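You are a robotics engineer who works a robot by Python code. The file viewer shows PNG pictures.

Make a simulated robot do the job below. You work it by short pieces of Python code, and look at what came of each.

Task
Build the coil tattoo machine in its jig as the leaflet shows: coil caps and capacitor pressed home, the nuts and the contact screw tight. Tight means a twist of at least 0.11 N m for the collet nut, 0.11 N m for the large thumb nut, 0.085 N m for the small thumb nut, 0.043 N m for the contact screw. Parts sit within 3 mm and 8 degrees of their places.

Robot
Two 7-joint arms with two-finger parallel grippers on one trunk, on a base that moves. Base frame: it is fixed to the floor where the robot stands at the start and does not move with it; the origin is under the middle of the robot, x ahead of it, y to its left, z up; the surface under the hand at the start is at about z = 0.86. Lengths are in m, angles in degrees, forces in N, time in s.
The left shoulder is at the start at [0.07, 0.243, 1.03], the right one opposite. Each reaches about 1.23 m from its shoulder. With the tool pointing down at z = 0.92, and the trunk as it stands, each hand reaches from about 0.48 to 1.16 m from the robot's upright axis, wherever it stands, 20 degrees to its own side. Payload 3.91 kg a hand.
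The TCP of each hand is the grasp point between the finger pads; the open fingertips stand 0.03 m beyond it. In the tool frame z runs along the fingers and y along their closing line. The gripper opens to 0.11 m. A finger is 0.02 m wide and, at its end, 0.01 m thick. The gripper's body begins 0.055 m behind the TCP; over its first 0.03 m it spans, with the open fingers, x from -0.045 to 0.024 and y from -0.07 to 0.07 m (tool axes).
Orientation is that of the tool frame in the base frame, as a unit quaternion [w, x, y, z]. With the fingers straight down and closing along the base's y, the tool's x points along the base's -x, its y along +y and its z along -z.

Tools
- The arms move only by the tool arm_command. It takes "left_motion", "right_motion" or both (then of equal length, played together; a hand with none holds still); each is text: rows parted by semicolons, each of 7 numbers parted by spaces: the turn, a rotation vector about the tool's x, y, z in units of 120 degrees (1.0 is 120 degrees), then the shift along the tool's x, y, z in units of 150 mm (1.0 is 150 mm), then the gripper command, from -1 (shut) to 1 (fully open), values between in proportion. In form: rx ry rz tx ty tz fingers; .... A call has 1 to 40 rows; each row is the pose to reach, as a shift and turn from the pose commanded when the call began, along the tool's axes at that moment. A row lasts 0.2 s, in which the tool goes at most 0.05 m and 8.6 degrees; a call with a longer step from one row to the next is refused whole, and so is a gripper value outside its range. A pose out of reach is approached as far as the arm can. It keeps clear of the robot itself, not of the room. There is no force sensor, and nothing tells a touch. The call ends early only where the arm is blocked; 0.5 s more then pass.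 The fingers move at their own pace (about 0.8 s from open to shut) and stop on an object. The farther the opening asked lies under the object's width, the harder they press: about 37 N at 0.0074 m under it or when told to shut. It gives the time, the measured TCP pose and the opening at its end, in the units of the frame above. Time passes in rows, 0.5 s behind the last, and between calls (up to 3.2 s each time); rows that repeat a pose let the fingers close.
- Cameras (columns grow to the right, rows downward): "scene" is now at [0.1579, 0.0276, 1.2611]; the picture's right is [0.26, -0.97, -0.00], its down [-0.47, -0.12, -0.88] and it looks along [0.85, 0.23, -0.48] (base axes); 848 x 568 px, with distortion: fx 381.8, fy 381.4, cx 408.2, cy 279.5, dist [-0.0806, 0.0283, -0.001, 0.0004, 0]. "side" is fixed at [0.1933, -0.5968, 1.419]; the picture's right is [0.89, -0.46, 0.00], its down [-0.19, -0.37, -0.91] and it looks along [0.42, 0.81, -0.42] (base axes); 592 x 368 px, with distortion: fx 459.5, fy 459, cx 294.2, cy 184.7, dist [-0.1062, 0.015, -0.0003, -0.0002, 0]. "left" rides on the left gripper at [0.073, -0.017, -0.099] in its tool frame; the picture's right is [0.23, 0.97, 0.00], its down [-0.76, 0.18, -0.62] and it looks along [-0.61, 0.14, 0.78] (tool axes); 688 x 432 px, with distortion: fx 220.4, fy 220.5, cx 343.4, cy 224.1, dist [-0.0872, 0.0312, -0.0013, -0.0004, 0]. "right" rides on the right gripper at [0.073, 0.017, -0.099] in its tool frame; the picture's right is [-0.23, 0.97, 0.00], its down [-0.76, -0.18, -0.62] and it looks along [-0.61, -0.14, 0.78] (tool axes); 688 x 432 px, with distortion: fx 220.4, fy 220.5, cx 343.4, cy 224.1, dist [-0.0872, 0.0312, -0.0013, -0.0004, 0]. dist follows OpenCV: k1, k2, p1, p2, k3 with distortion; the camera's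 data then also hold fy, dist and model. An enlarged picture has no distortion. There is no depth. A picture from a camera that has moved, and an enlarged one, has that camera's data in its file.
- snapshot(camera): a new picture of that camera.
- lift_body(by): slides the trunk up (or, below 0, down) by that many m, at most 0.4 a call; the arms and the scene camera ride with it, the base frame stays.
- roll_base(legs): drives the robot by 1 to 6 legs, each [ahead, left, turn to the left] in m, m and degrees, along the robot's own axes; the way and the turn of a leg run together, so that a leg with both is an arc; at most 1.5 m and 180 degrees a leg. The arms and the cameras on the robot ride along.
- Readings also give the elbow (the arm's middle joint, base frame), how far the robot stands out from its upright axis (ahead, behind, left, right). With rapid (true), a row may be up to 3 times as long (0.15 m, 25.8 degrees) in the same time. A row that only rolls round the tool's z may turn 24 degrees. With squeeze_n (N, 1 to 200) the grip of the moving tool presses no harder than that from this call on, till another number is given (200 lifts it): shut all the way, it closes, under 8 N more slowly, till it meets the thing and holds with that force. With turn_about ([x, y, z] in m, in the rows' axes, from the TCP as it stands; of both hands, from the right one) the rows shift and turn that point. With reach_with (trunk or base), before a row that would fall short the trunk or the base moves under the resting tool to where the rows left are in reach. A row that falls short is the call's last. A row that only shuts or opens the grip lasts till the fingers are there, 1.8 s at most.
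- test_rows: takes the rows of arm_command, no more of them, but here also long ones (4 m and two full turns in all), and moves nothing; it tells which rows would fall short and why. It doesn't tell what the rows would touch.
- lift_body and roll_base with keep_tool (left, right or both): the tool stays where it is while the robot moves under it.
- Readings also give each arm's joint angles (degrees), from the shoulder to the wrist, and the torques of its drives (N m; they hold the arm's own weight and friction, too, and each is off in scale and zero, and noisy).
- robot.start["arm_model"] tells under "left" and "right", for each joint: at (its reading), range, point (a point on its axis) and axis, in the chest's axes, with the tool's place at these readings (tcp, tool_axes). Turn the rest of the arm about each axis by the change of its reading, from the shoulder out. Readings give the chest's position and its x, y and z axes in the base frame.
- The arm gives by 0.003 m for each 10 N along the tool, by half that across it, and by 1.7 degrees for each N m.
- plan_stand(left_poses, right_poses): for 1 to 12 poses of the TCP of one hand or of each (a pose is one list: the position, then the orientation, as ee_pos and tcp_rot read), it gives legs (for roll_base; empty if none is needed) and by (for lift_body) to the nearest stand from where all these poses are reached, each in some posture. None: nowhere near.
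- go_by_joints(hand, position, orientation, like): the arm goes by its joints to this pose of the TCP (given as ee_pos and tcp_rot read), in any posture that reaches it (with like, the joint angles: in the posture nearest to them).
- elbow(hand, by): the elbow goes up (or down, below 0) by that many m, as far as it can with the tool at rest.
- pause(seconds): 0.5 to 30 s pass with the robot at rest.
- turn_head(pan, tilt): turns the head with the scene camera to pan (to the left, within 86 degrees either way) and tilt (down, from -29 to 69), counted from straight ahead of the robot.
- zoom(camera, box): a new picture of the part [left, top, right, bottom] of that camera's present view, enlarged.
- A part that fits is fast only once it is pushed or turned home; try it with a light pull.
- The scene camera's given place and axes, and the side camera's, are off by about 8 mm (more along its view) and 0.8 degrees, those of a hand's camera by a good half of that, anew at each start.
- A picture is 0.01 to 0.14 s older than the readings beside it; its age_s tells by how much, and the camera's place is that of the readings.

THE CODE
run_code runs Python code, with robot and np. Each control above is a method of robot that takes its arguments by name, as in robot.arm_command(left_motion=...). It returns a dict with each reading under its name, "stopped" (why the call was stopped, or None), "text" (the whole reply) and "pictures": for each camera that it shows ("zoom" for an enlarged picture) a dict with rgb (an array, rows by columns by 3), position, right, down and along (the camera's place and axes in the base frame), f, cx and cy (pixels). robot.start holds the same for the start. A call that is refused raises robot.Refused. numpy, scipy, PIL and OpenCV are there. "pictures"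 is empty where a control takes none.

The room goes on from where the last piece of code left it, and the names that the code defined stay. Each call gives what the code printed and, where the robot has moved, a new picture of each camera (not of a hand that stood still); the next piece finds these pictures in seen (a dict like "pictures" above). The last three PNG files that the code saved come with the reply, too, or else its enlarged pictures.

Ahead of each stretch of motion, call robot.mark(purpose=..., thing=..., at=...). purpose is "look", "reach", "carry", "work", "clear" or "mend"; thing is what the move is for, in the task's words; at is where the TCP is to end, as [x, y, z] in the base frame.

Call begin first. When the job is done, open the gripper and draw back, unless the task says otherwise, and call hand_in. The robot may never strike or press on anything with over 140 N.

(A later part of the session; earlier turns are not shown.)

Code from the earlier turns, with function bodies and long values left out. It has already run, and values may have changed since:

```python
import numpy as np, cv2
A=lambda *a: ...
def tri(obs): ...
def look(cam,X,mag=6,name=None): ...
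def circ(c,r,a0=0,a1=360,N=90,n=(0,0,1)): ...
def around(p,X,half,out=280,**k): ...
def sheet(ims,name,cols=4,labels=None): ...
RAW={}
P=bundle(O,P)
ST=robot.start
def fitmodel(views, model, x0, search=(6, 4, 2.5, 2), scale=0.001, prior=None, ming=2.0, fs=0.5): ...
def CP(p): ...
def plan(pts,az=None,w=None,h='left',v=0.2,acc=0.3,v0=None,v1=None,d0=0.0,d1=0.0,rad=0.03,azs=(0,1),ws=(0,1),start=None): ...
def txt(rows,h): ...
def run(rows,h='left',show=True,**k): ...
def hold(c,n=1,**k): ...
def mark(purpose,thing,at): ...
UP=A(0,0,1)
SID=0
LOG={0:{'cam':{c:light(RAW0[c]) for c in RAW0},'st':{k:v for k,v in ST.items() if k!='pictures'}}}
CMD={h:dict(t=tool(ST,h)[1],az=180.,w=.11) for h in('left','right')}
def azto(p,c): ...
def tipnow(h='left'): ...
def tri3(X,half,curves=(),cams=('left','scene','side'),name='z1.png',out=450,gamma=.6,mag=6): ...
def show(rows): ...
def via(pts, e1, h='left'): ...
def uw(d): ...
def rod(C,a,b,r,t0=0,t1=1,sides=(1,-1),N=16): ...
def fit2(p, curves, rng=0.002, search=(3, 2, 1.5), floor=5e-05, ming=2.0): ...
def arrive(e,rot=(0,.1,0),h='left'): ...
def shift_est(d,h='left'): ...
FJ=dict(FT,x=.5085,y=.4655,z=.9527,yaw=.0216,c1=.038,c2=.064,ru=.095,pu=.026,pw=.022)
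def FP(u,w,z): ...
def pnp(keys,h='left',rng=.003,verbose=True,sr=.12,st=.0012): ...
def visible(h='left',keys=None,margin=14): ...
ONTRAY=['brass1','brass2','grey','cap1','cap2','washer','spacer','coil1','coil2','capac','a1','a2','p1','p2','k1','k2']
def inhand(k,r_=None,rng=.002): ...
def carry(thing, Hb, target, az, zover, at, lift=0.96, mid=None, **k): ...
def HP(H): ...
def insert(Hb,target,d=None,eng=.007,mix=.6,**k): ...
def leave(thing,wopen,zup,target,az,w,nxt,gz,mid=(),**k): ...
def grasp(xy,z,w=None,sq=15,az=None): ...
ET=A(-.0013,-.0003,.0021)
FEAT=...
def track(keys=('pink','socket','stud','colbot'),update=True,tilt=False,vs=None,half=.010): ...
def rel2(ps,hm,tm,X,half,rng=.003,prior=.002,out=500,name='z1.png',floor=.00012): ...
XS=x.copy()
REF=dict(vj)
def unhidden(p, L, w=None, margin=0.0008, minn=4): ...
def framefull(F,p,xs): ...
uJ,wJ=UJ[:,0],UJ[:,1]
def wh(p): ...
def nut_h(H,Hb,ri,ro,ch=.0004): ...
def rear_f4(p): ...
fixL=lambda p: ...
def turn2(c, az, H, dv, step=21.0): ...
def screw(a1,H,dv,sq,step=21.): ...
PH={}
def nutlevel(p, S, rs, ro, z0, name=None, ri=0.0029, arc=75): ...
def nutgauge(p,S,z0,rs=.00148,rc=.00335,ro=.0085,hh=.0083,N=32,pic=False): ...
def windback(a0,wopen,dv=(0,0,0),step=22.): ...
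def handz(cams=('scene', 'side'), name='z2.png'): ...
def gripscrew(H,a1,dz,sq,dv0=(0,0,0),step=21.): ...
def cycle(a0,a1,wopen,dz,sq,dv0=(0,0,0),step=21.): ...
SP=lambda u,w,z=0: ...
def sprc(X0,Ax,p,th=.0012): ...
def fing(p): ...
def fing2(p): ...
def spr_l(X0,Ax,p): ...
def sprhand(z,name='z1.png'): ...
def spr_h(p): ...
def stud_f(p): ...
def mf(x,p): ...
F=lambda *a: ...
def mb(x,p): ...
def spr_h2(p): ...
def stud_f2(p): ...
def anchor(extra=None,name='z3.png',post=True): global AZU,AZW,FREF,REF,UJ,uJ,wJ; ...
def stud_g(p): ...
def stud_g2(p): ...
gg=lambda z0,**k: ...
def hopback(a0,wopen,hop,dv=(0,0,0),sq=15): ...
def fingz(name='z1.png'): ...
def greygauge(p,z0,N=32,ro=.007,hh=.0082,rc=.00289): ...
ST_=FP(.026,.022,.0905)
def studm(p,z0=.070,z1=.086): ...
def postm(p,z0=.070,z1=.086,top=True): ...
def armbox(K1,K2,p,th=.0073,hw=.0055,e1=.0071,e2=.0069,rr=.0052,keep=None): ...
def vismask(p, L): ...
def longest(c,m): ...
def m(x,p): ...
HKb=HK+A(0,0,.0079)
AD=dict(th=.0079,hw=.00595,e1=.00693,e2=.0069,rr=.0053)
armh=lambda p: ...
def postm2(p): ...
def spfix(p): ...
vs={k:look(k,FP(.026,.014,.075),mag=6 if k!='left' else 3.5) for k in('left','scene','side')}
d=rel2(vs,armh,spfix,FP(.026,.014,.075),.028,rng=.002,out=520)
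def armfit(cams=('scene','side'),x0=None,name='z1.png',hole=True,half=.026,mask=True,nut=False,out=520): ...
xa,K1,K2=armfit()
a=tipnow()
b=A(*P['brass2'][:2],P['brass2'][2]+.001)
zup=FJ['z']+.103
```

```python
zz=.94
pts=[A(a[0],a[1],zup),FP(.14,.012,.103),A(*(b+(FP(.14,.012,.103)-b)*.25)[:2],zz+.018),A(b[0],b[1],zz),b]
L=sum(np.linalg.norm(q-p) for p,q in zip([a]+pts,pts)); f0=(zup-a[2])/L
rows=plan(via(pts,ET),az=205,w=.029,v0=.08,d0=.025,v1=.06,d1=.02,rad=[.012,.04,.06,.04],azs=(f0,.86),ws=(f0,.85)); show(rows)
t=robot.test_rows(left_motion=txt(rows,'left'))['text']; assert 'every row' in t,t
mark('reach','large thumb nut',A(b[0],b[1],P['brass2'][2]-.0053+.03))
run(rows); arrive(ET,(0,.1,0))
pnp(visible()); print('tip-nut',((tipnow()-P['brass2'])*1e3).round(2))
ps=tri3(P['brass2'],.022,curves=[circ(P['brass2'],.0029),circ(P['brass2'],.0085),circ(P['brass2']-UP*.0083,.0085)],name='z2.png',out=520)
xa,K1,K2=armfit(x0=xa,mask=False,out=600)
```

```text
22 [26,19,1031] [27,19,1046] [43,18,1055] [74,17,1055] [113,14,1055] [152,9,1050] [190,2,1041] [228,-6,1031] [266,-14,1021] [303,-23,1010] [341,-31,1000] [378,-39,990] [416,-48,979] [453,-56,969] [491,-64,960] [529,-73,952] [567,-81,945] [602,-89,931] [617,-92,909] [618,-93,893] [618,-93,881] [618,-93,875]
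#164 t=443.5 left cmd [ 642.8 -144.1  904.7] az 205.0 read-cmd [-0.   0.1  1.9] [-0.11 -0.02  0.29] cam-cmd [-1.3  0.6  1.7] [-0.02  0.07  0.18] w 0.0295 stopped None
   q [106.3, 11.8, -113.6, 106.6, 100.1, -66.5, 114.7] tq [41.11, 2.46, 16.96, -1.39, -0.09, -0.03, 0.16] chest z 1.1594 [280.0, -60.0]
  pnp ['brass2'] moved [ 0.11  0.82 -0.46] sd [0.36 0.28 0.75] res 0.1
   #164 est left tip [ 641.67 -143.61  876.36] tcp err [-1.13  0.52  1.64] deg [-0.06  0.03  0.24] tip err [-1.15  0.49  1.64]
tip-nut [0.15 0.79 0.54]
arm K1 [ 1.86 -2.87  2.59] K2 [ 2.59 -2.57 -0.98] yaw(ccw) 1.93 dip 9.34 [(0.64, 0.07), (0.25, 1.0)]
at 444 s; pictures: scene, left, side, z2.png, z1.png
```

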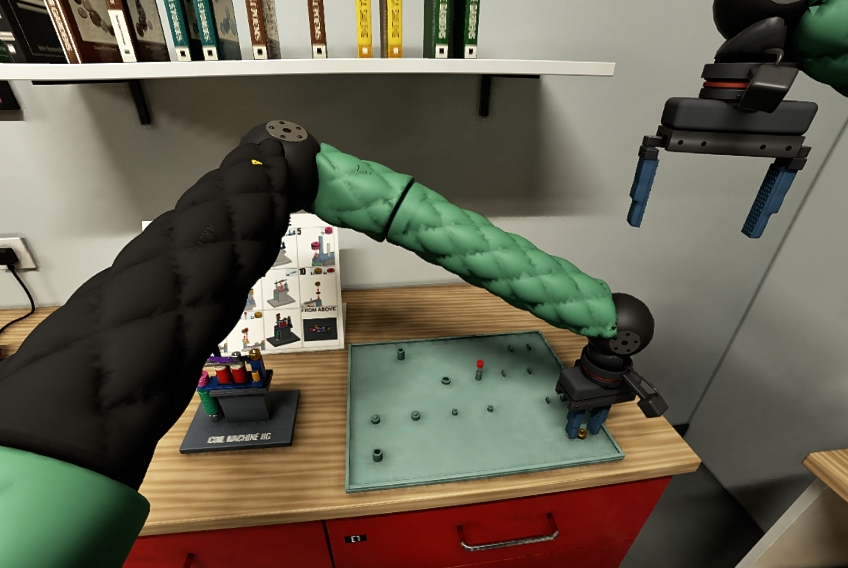

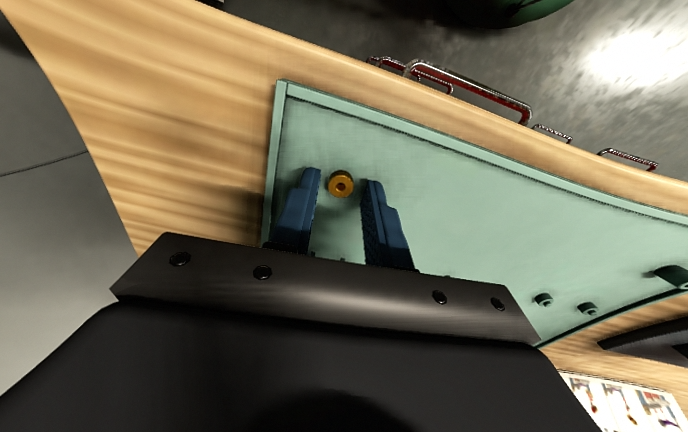

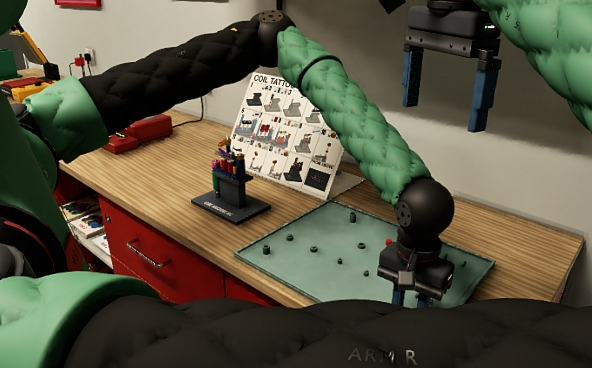

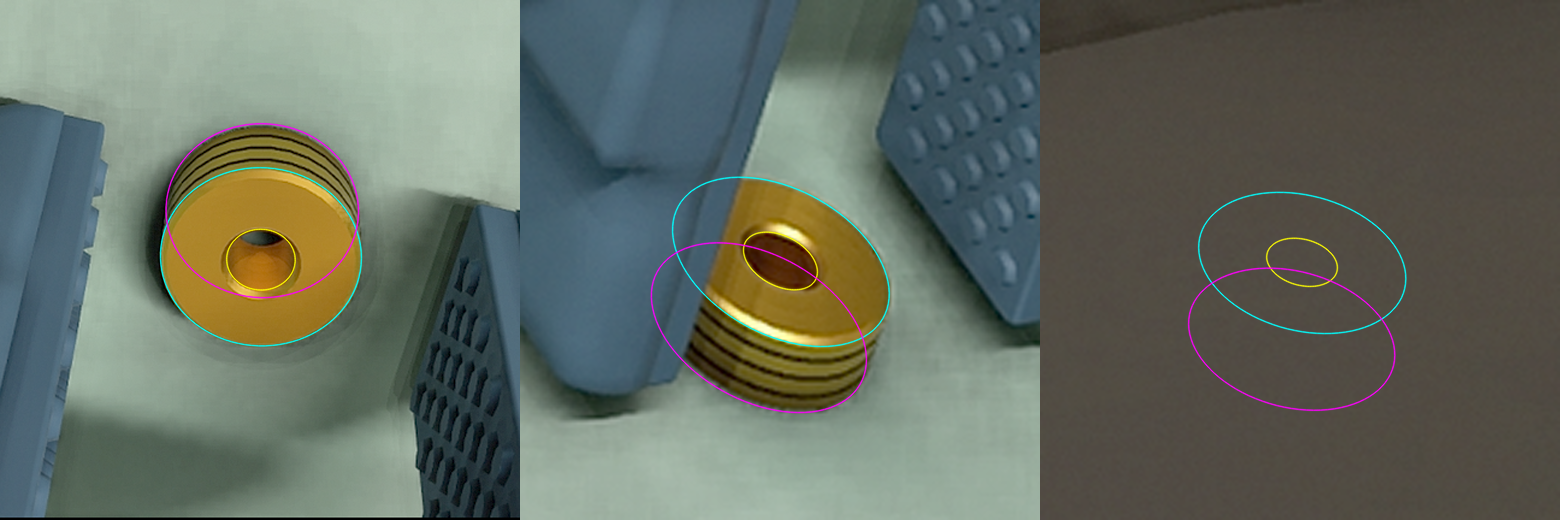

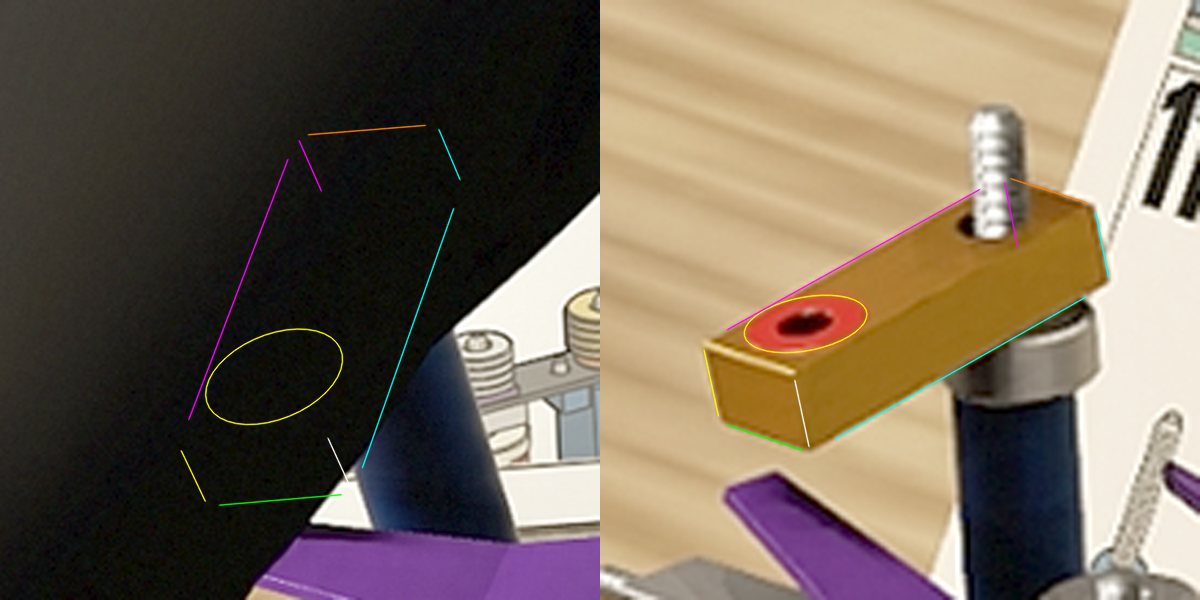

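```python
print(LOG[154].keys())
pp=LOG[154]['raw'] if 'raw' in LOG[154] else None
print(None if pp is None else pp.keys())
ps_=RAW['scene']; pd_=RAW['side']
X=tri([(ps_,(339,213)),(pd_,(363,93))]); print(X)
X2=tri([(ps_,(142,222)),(pd_,(247,72))]); print(X2)
X3=tri([(ps_,(343,348)),(pd_,(325,199))]); print(X3)
```

```text
dict_keys(['cam', 'st', 'cmd'])
None
(array([0.8875, 0.3771, 1.1275]), [0.99, 0.99])
(array([0.7041, 0.7297, 1.1385]), [2.06, 2.06])
(array([0.7554, 0.333 , 0.8682]), [0.86, 0.86])
at 444 s; pictures: none, as the robot has not moved
```

```python
grasp(P['brass2'][:2],P['brass2'][2]-.0055,sq=15)
HN=inhand('brass2'); HNb=HN+A(0,0,.0083); print(ST['left_grip_width'])
ps=tri3(P['brass2'],.022,curves=[circ(HP(HN),.0029),circ(HP(HN),.0085),circ(HP(HNb),.0085)],cams=('left','scene'),name='z2.png',out=520)
```

```text
#165 t=445.6 left cmd [ 642.7 -144.9  898.7] az 205.0 read-cmd [-1.2 -0.2  1.1] [0.22 0.05 0.18] cam-cmd [-2.2 -0.5  1.4] [0.36 0.05 0.2 ] w 0.0162 stopped None
   q [105.9, 11.4, -113.8, 106.4, 99.7, -66.5, 115.0] tq [41.36, 2.14, 16.53, -1.49, -0.13, -0.01, 0.22] chest z 1.1593 [280.0, -60.0]
in hand brass2 [-0.6  -0.06 24.5 ] 2.99 0.26
0.0162
at 446 s; pictures: scene, left, side, z2.png
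```

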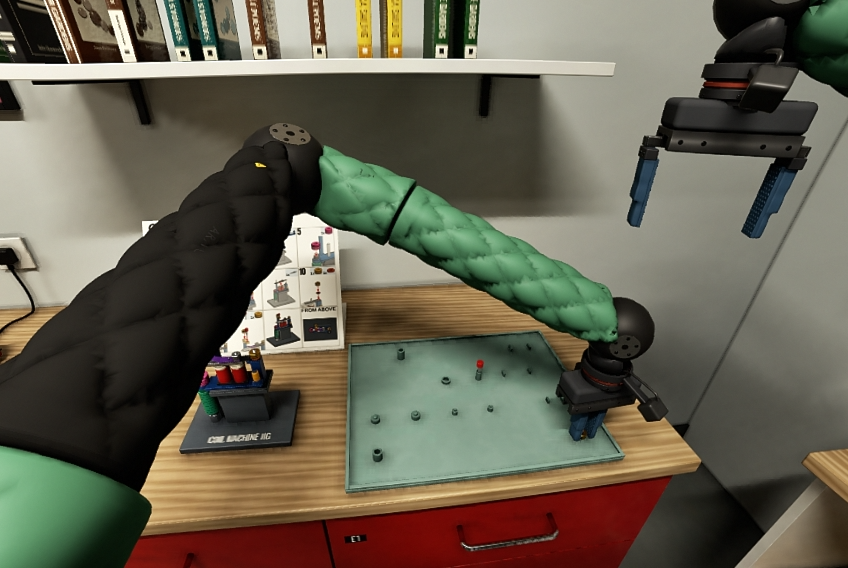

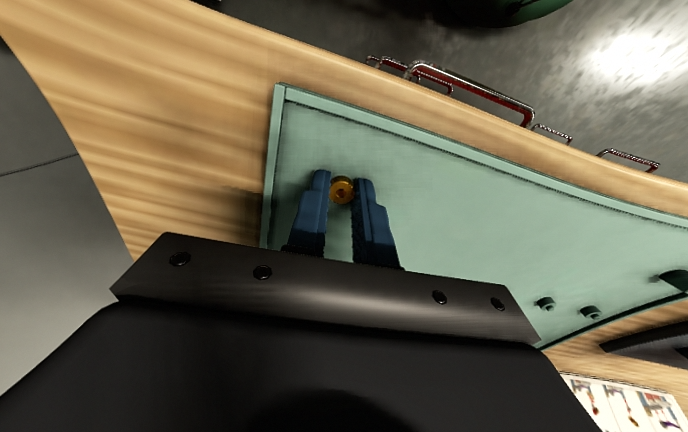

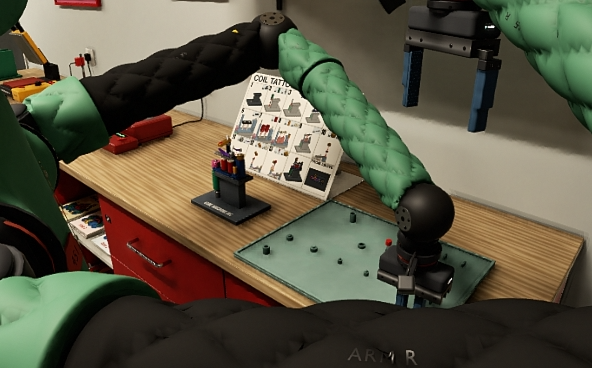

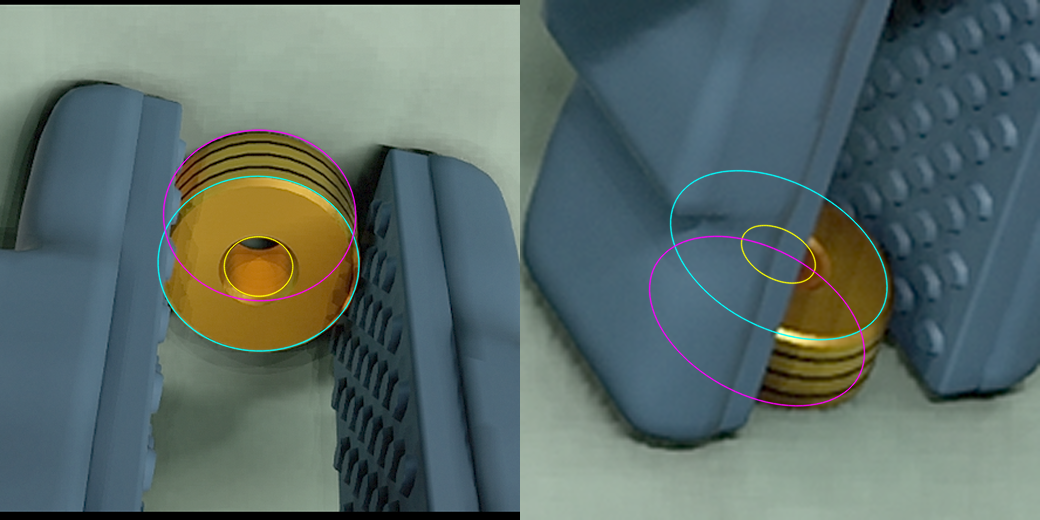

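```python
ONTRAY.remove('brass2'); tg=FP(.026,.022,.094); a0=tipnow()
carry('large thumb nut',HNb,tg,287,.102,FP(.026,.022,.081),lift=.935,mid=[A(*(a0+(FP(.14,.02,0)-a0)*.25)[:2],.958),FP(.136,.022,.104),FP(.030,.022,.102)])
def nfix(p):
    L=rod(CP(p),FP(.026,.022,.0835),FP(.026,.022,.088),.00245,N=8)
    if p['cam']!='left': L+=rod(CP(p),FP(.026,.022,.056),FP(.026,.022,.063),.0055,N=10)
    return unhidden(p,L)
ps=tri3(FP(.026,.020,.088),.024,curves=lambda p: nut_h(HN,HNb,.0029,.0085)(p)+nfix(p)+[circ(ST_,.00148)],name='z2.png',out=520)
```

```text
23 [619,-93,874] [619,-93,884] [618,-93,903] [602,-89,928] [569,-81,944] [533,-72,952] [496,-64,961] [460,-55,970] [425,-46,980] [392,-38,989] [359,-30,998] [325,-22,1007] [289,-14,1017] [253,-5,1027] [217,4,1037] [181,12,1046] [144,19,1054] [106,23,1058] [75,23,1058] [54,23,1057] [42,23,1056] [31,23,1053] [27,23,1049]
#166 t=451.3 left cmd [ 538.8  449.  1079. ] az 287.0 read-cmd [-3.3 -0.2  1.2] [ 0.32  0.05 -0.07] cam-cmd [-2.3  0.3  1.2] [ 0.11  0.25 -0.08] w 0.0162 stopped None
   q [136.7, 82.5, -124.0, 129.1, 101.8, -96.1, 152.5] tq [14.75, -25.1, 15.8, -1.48, -0.03, -0.06, 0.19] chest z 1.1553 [320.0, -20.0]
at 451 s; pictures: scene, left, side, z2.png
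```

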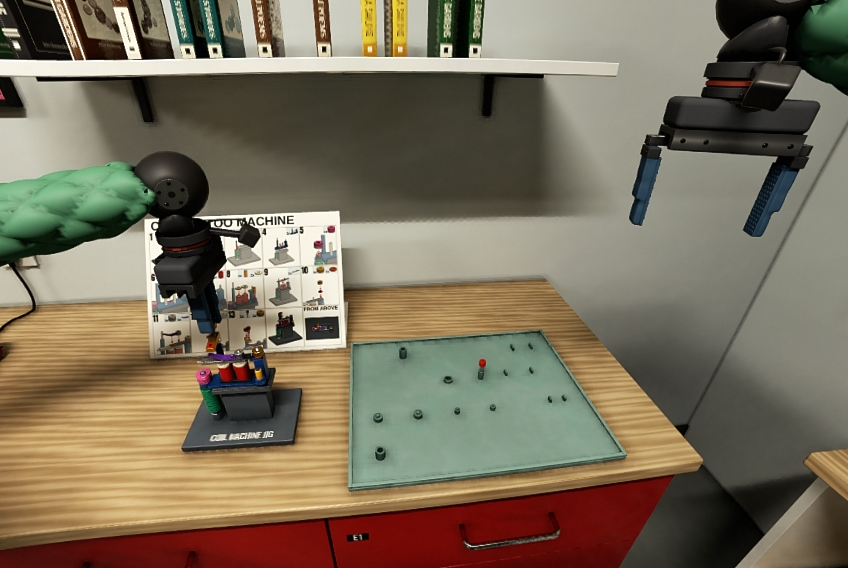

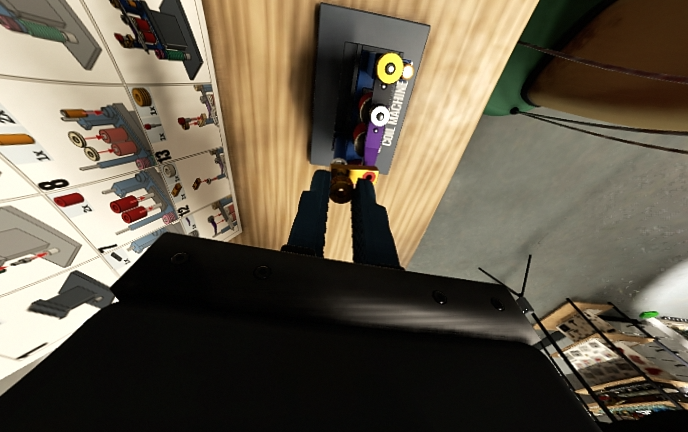

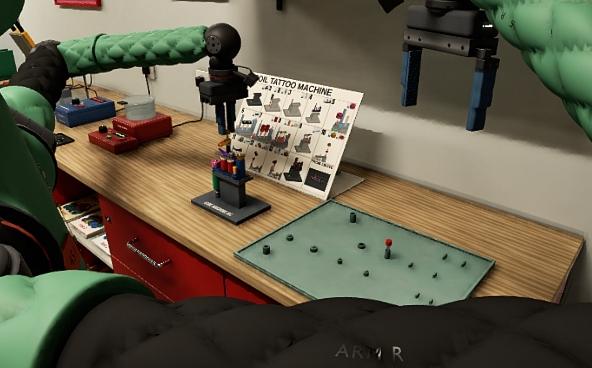

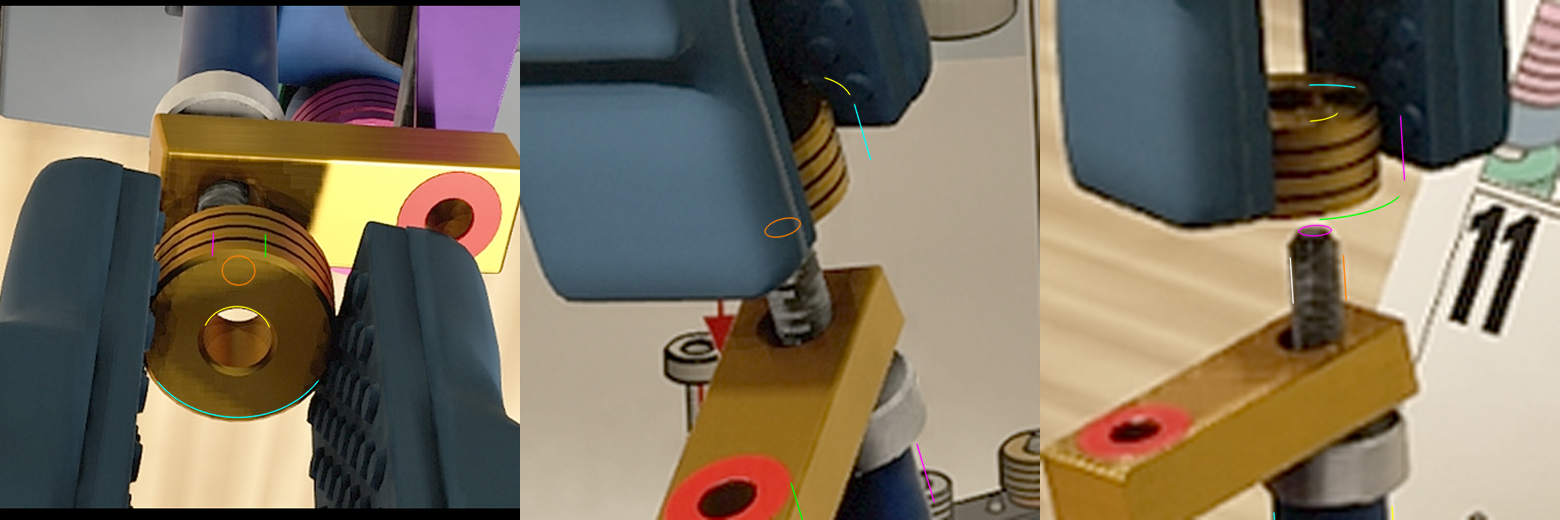

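```python
vs={k:look(k,FP(.026,.021,.086),mag=6 if k!='left' else 4) for k in('left','scene','side')}
d0=-uJ*.0012-wJ*.0015
def nh(p,o=d0):
    T=HP(HN)+(o if p['cam']!='left' else 0); B=T-UP*.0083; az=azto(p,T); ch=.0004
    if p['cam']=='left': return [circ(T-UP*.0002,.0029,az-70,az+70,N=20),circ(T-UP*ch,.0084,az+125,az+235,40),circ(B+UP*ch,.0084,az-50,az+50,30)]
    if p['cam']=='side': return rod(CP(p),B+UP*.0008,T-UP*.0008,.0085,N=14,sides=(1,))+[circ(B+UP*ch,.0084,az+20,az+80,16),circ(B+UP*ch,.0084,az-8,az+15,8),circ(T-UP*ch,.0084,az+110,az+190,20)]
    return rod(CP(p),B+UP*.0008,T-UP*.0015,.0085,N=14,sides=(1,))+[circ(B+UP*ch,.0084,az+52,az+85,12)]
def nfix(p):
    if p['cam']=='left': return rod(CP(p),FP(.026,.022,.052),FP(.026,.022,.060),.0055,N=14)
    L=rod(CP(p),FP(.026,.022,.0835),FP(.026,.022,.088),.00245,N=10)
    if p['cam']=='side': L+=rod(CP(p),FP(.026,.022,.056),FP(.026,.022,.063),.0055,N=10)+[circ(ST_,.00148,azto(p,ST_)+110,azto(p,ST_)+250,N=10)]
    else: L+=rod(CP(p),FP(.026,.022,.054),FP(.026,.022,.063),.0055,N=10,sides=(1,))
    return L
ims=[]
for c,p in vs.items():
    f=fit2(p,nh(p),.0015); g=fit2(p,nfix(p),.0025 if c=='left' else .001); print(c,(f['x']*1e3).round(2),f['rms'],(g['x']*1e3).round(2),g['rms'],np.round(np.asarray(f['B']).reshape(-1),2))
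    ims.append(around(p,FP(.026,.021,.080),.026,520,gamma=.6,curves=list(f['cv'])+list(g['cv'])))
sheet(ims,'z1.png',3)
```

```text
left [0.01 0.36] 0.40926991377340144 [-1.49 -1.46] 0.390038495410746 [-0.87 -0.43 -0.5   0.75 -0.01  0.5 ]
scene [-0.3  -0.27] 0.20914899265679085 [-0.45 -0.05] 0.3642865030712359 [ 0.62 -0.53 -0.76 -0.2  -0.21 -0.82]
side [-0.31  0.03] 0.3000100837456349 [-0.23 -0.73] 0.3185953684036851 [ 0.94 -0.16 -0.33 -0.28 -0.06 -0.95]
at 451 s; pictures: z1.png
```

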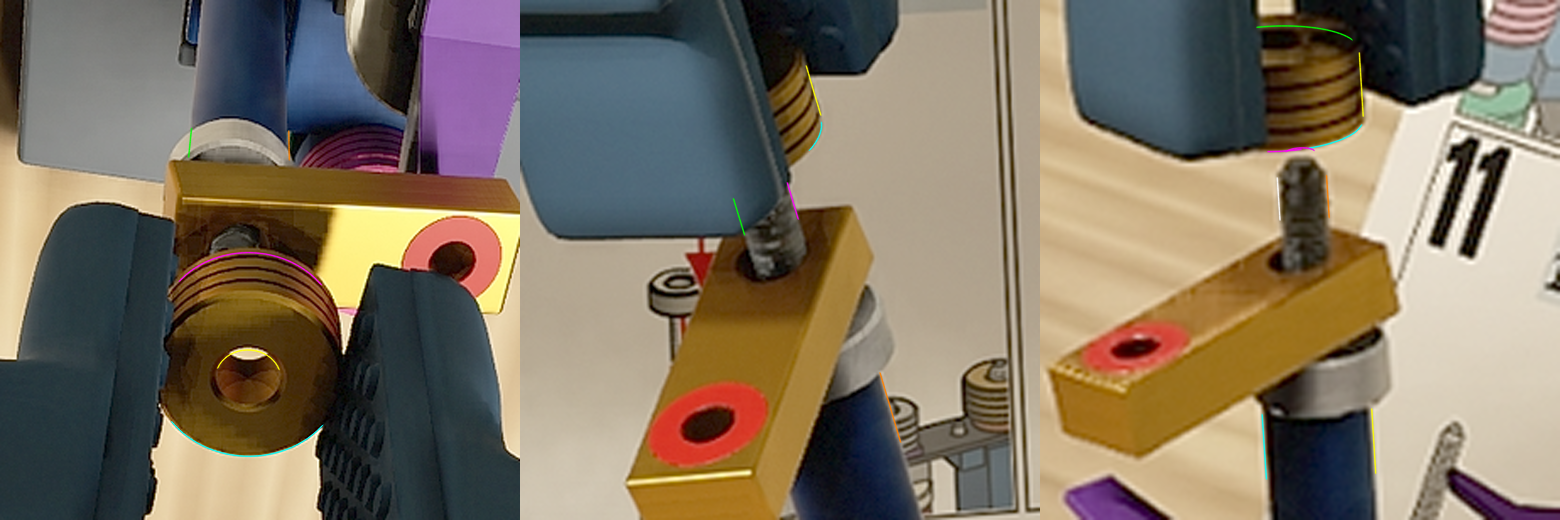

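```python
p=vs['left']; pl=look('left',FP(.06,.005,.055),mag=2.6)
def mm(x,p):
    o=-A(x[:3]); L=rod(CP(p),FP(.026,.022,.036)+o,FP(.026,.022,.050)+o,.0055,N=20)
    if p is pl: L+=[circ(FP(XS[0],XS[1],.0379)+o,.00379,N=30),circ(FP(.095,0,.067)+o,.00148,N=20)]
    return L
x,e=fitmodel([pl],mm,[-.0018,.0005,0],search=(10,6,4,2.5,2),prior=[.003,.003,.0012]); print(uw(x),e)
sheet([around(pl,X,.014,450,gamma=.6,curves=mm(x,pl)) for X in(FP(.026,.022,.045),FP(.095,0,.067),FP(XS[0],XS[1],.0379))],'z1.png',3)
# three sideways readings
G=np.array([[.94,-.33],[.62,-.76],[-.87,-.5]]); y=np.array([-1.99,-1.43,(G[2]@x[:2])*1e3]); W=np.array([1/.2,1/.3,1/.3])
s=np.linalg.lstsq(G*W[:,None],y*W,rcond=None)[0]; print(y,s,G@s-y,uw(A(*s,0)/1e3))
```

```text
[-1.49 -1.75  2.86] [(0.39, 1.0)]
[-1.99   -1.43    1.5054] [-1.9662  0.3433] [ 0.0285 -0.0499  0.0336] [-1.03 -1.71  0.  ]
at 451 s; pictures: z1.png
```

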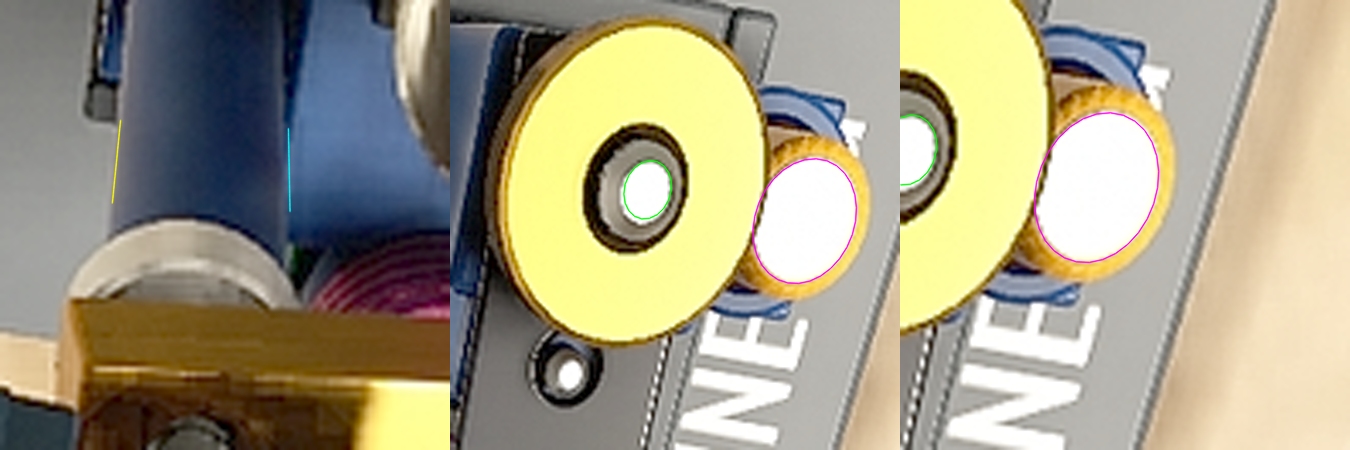

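```python
d=-uJ*.0011-wJ*.0017
insert(HNb,FP(.026,.022,.0818),d=d,eng=.02,v=.03,mix=0)
PH[SID]=look('left',ST_); im=nutgauge(PH[SID],ST_,.0004,pic=True)
ps=tri3(FP(.026,.020,.084),.022,curves=lambda p: nut_h(HN,HNb,.0029,.0085)(p)+[circ(ST_,.00148)],name='z2.png',out=520)
sheet([im],'z1.png',1)
```

```text
#167 t=453.0 left cmd [ 540.8  448.6 1066.8] az 287.0 read-cmd [-0.8  0.9  2.3] [0.11 0.34 0.09] cam-cmd [-0.3 -0.8  0.4] [0.12 0.47 0.03] w 0.0162 stopped None
   q [135.3, 82.2, -124.3, 128.9, 100.9, -94.9, 152.4] tq [15.03, -24.6, 15.51, -1.73, -0.46, 0.37, 0.18] chest z 1.1553 [320.0, -20.0]
  #167 top below tip -0.17 (miss 0.20, r 1.48 3.21 e 0.26) hand az 287.0 facet world 0.1 in hand 5.6 amp 0.028 H [-0.73 -0.24 23.93]
at 453 s; pictures: scene, left, side, z2.png, z1.png
```

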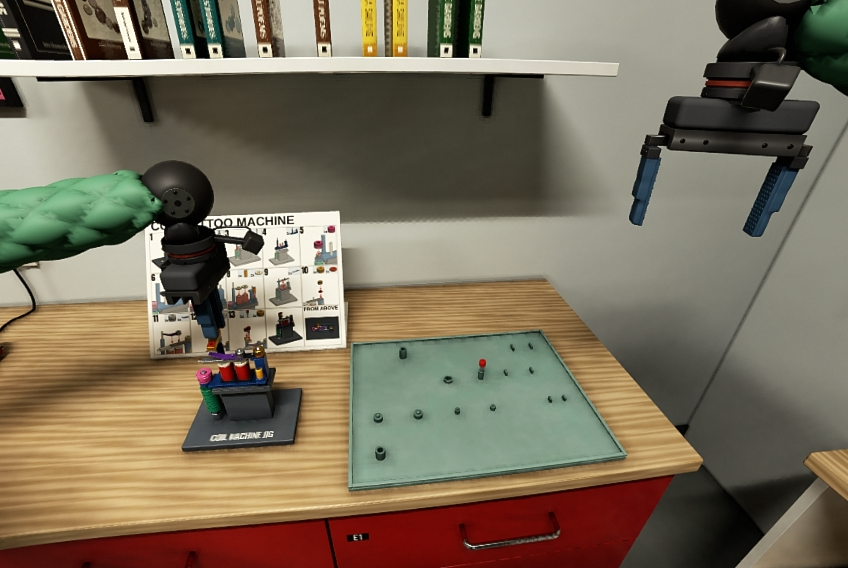

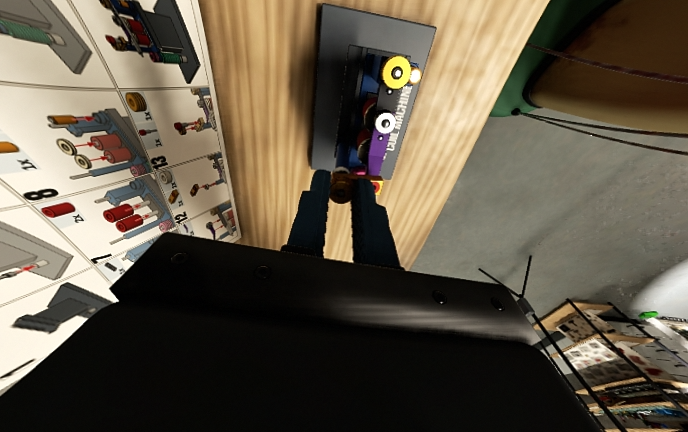

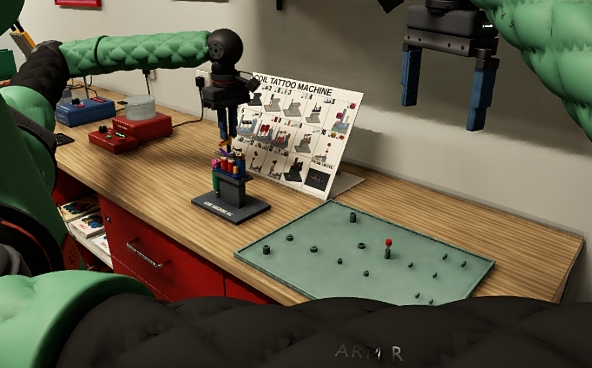

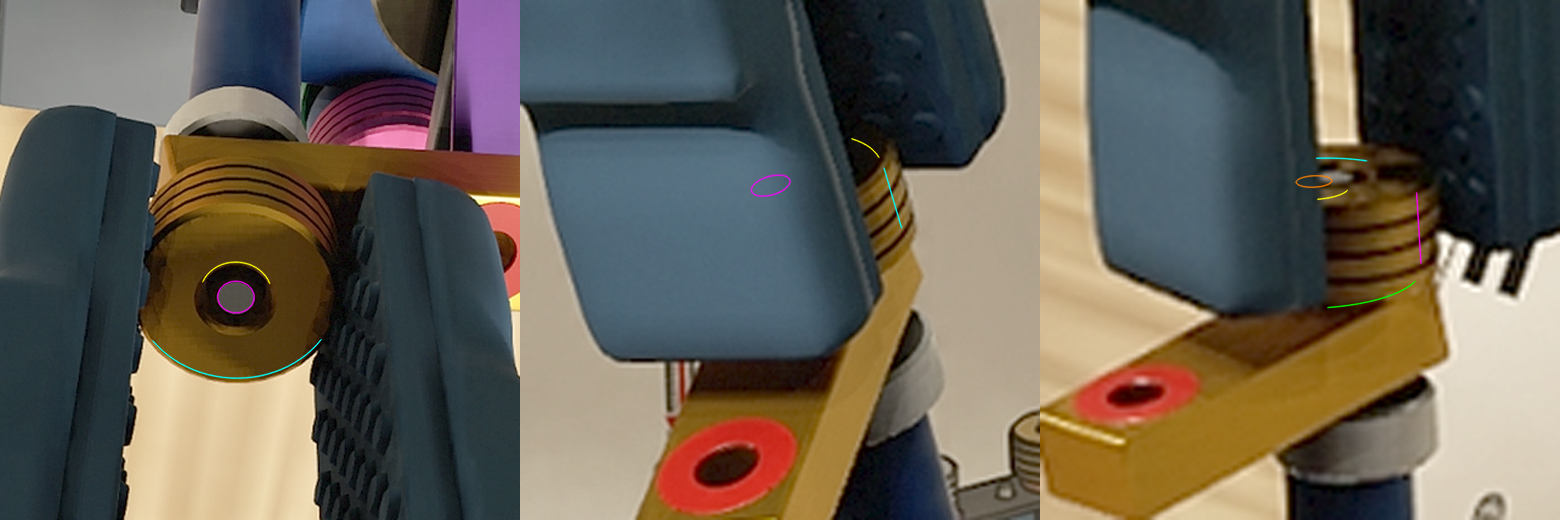

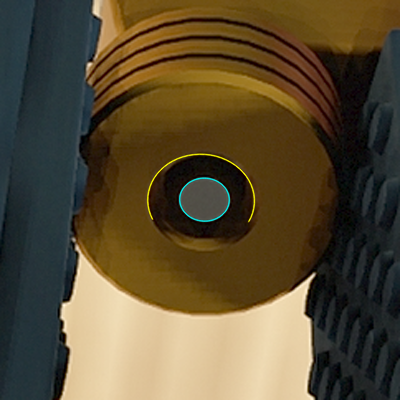

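```python
print(FEAT)
x=track(update=False,tilt=True)
vs={k:look(k,FP(.026,.021,.078),mag=6) for k in('scene','side')}
for c,p in vs.items():
    g=fit2(p,rod(CP(p),FP(.026,.022,.054),FP(.026,.022,.063),.0055,N=10,sides=(1,) if c=='scene' else (1,-1)),.003); print(c,(g['x']*1e3).round(2),g['rms'])
vj={k:look(k,FP(.045,0,.035),mag=5) for k in ('scene','side')}
sheet([around(REF[k],FP(.04,0,.035),.07,600,gamma=.7) for k in vj]+[around(vj[k],FP(.04,0,.035),.07,600,gamma=.7) for k in vj],'z1.png',2)
```

```text
{'pink': (0, 0, 0.02), 'socket': (0.0943, -0.0175, 0.021), 'stud': (0.095, 0, 0.058), 'pin': (0.084, 0, 0.051), 'colbot': (0.1, -0.0085, 0.03), 'basefront': (0.012, -0.018, 0.004), 'posttop': (0.026, 0.022, 0.066), 'cap1': (0.038, 0, 0.042), 'cap2': (0.064, 0, 0.042), 'capac': (0.0947, -0.018, 0.03), 'bar': (0.012, 0, 0.047), 'coil': (0.038, -0.008, 0.014), 'yoke': (0.078, -0.012, 0.008), 'barfront': (0.008, -0.003, 0.047), 'tip': (0.021, -0.002, 0.059)}
frame moved (u,w,z) [0.43 0.46 0.38] turn (yaw,pitch,roll) [ 0.54 -0.09 -0.87] n 4 rms 0.02
scene [ 0.61 -0.16] 0.4527203588959407
side [ 1.31 -0.17] 0.2701850690523665
at 453 s; pictures: z1.png
```

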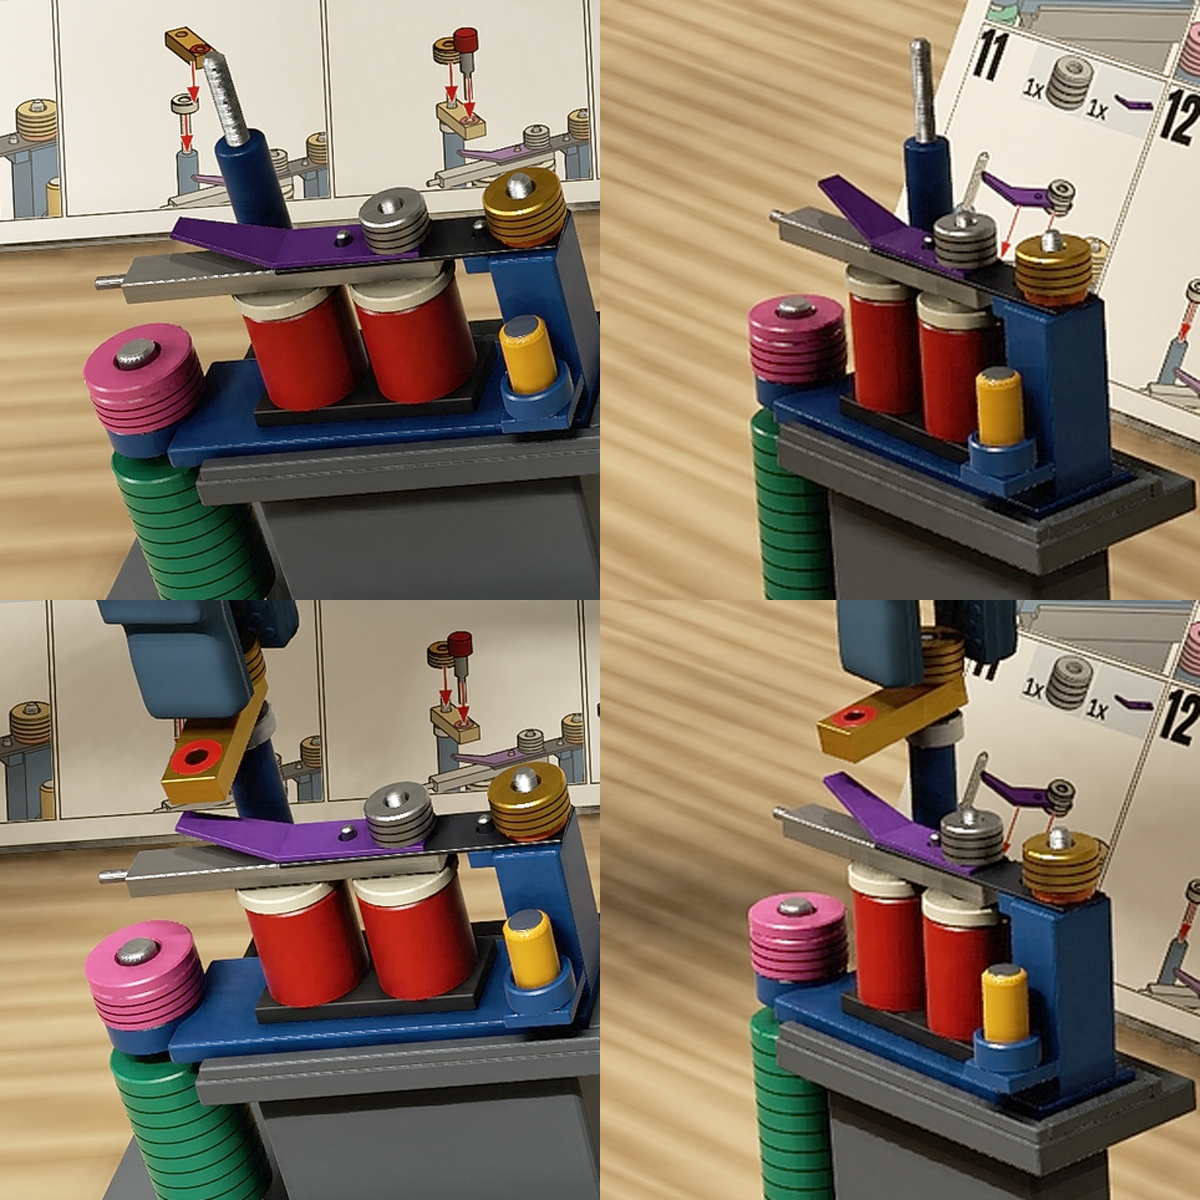

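```python
shift_est(uJ*.0002+wJ*.0018+UP*.0005)
mark('work','large thumb nut',FP(.026,.022,.087+.0245))
c=CMD['left']; t1=c['t']-uJ*.0002-wJ*.0011-UP*.0016
rows=plan([t1],v=.008,acc=.05); rows+=hold(rows[-1],1); run(rows,squeeze_n=15)
def chk(z0,pic=False,keys=('pink','socket','stud','colbot','capac')):
    x=track(keys,update=False,tilt=True)
    S=ST_+uJ*x[0]+wJ*x[1]+UP*x[2]+np.cross(UP*x[3]+wJ*x[4]+uJ*x[5],ST_-FP(.05,0,0)); print('  stud tip moved',uw(S-ST_))
    PH[SID]=look('left',ST_); return nutgauge(PH[SID],S,z0,pic=pic)
im=chk(.0013,True)
ps=tri3(FP(.026,.014,.080),.026,name='z2.png',out=520)
```

```text
#168 t=453.9 left cmd [ 539.7  448.4 1065.2] az 287.0 read-cmd [-0.7  1.8  3.2] [ 0.48  0.07 -0.01] cam-cmd [-1.1 -0.9  3.2] [ 0.38  0.08 -0.06] w 0.0162 stopped None
   q [135.3, 82.3, -124.2, 129.2, 100.6, -95.0, 152.6] tq [13.12, -25.4, 13.98, -0.3, 0.38, 0.87, 0.23] chest z 1.1543 [320.0, -20.0]
frame moved (u,w,z) [0.37 0.51 0.06] turn (yaw,pitch,roll) [0.34 0.06 0.02] n 6 rms 0.03
  stud tip moved [0.34 0.34 0.09]
  #168 top below tip 3.48 (miss 0.32, r 1.47 3.35 e 0.16) hand az 287.0 facet world 11.0 in hand 5.2 amp 0.029 H [-0.18 -0.46 26.39]
at 454 s; pictures: scene, side, z2.png
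```

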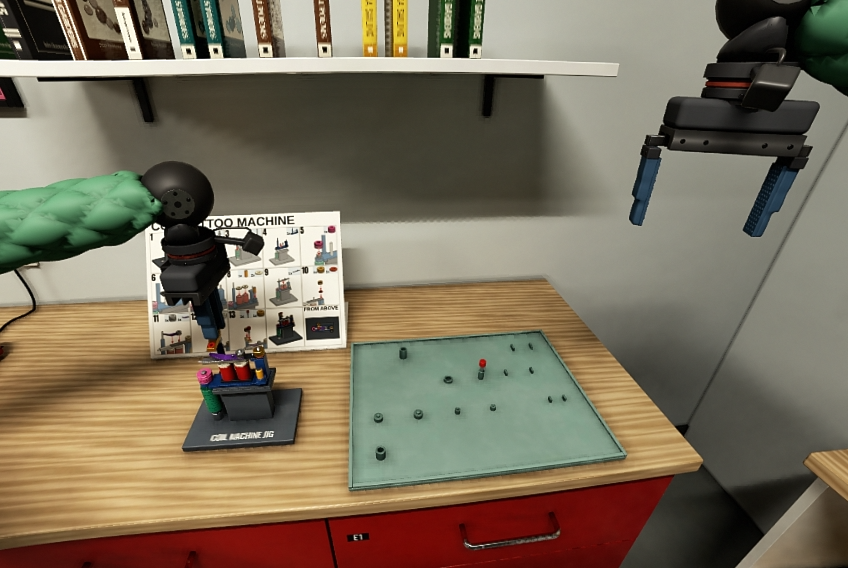

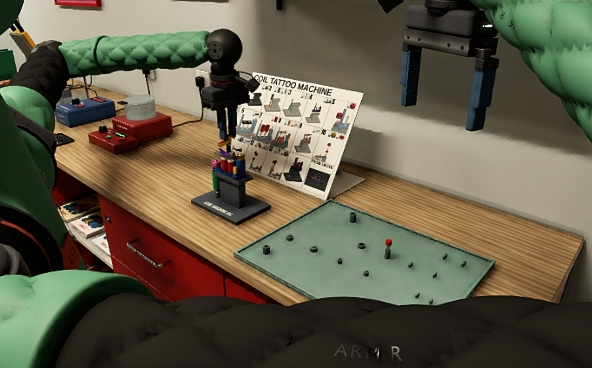

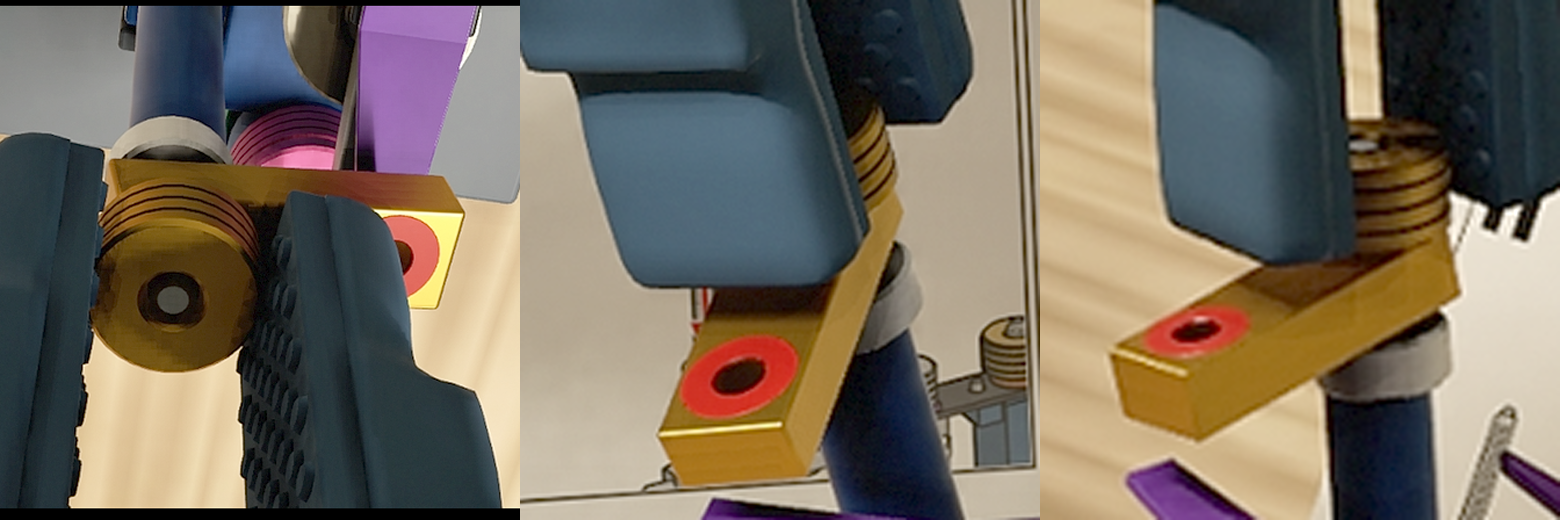

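```python
x=track(('pink','socket','stud','colbot','capac'),update=True); ST_=FP(.026,.022,.0905)
im=nutgauge(PH[SID],ST_,.0000,pic=True); im2=nutgauge(PH[167],ST_,-.0002,pic=True)
xa,K1,K2=armfit(x0=[-.0003,-.0004,.0016,.0003,.0108],nut=True,out=600,name='z1.png')
p=look('side',FP(.026,.022,.082),6)
sheet([im2,im],'z3.png',2)
sheet([around(p,FP(.026,.022,.080),.016,800,gamma=.5)],'z2.png',1)
```

```text
frame moved (u,w,z) [0.4  0.51 0.  ] turn (yaw,pitch,roll) [0.33] n 6 rms 0.03
  from ref [0.4  0.51 0.  ] 0.33
  #168 top below tip -0.19 (miss 0.20, r 1.47 3.18 e 0.22) hand az 287.0 facet world 0.5 in hand 6.0 amp 0.027 H [-0.21 -0.33 22.81]
  #167 top below tip -0.16 (miss 0.20, r 1.49 3.20 e 0.27) hand az 287.0 facet world 0.1 in hand 5.6 amp 0.028 H [-1.02 -0.18 24.44]
arm K1 [-0.49 -0.61  1.66] K2 [-0.36 -0.26 -2.23] yaw(ccw) 0.34 dip 10.19 [(0.21, 1.0), (0.21, 1.0)]
at 454 s; pictures: z1.png, z3.png, z2.png
```

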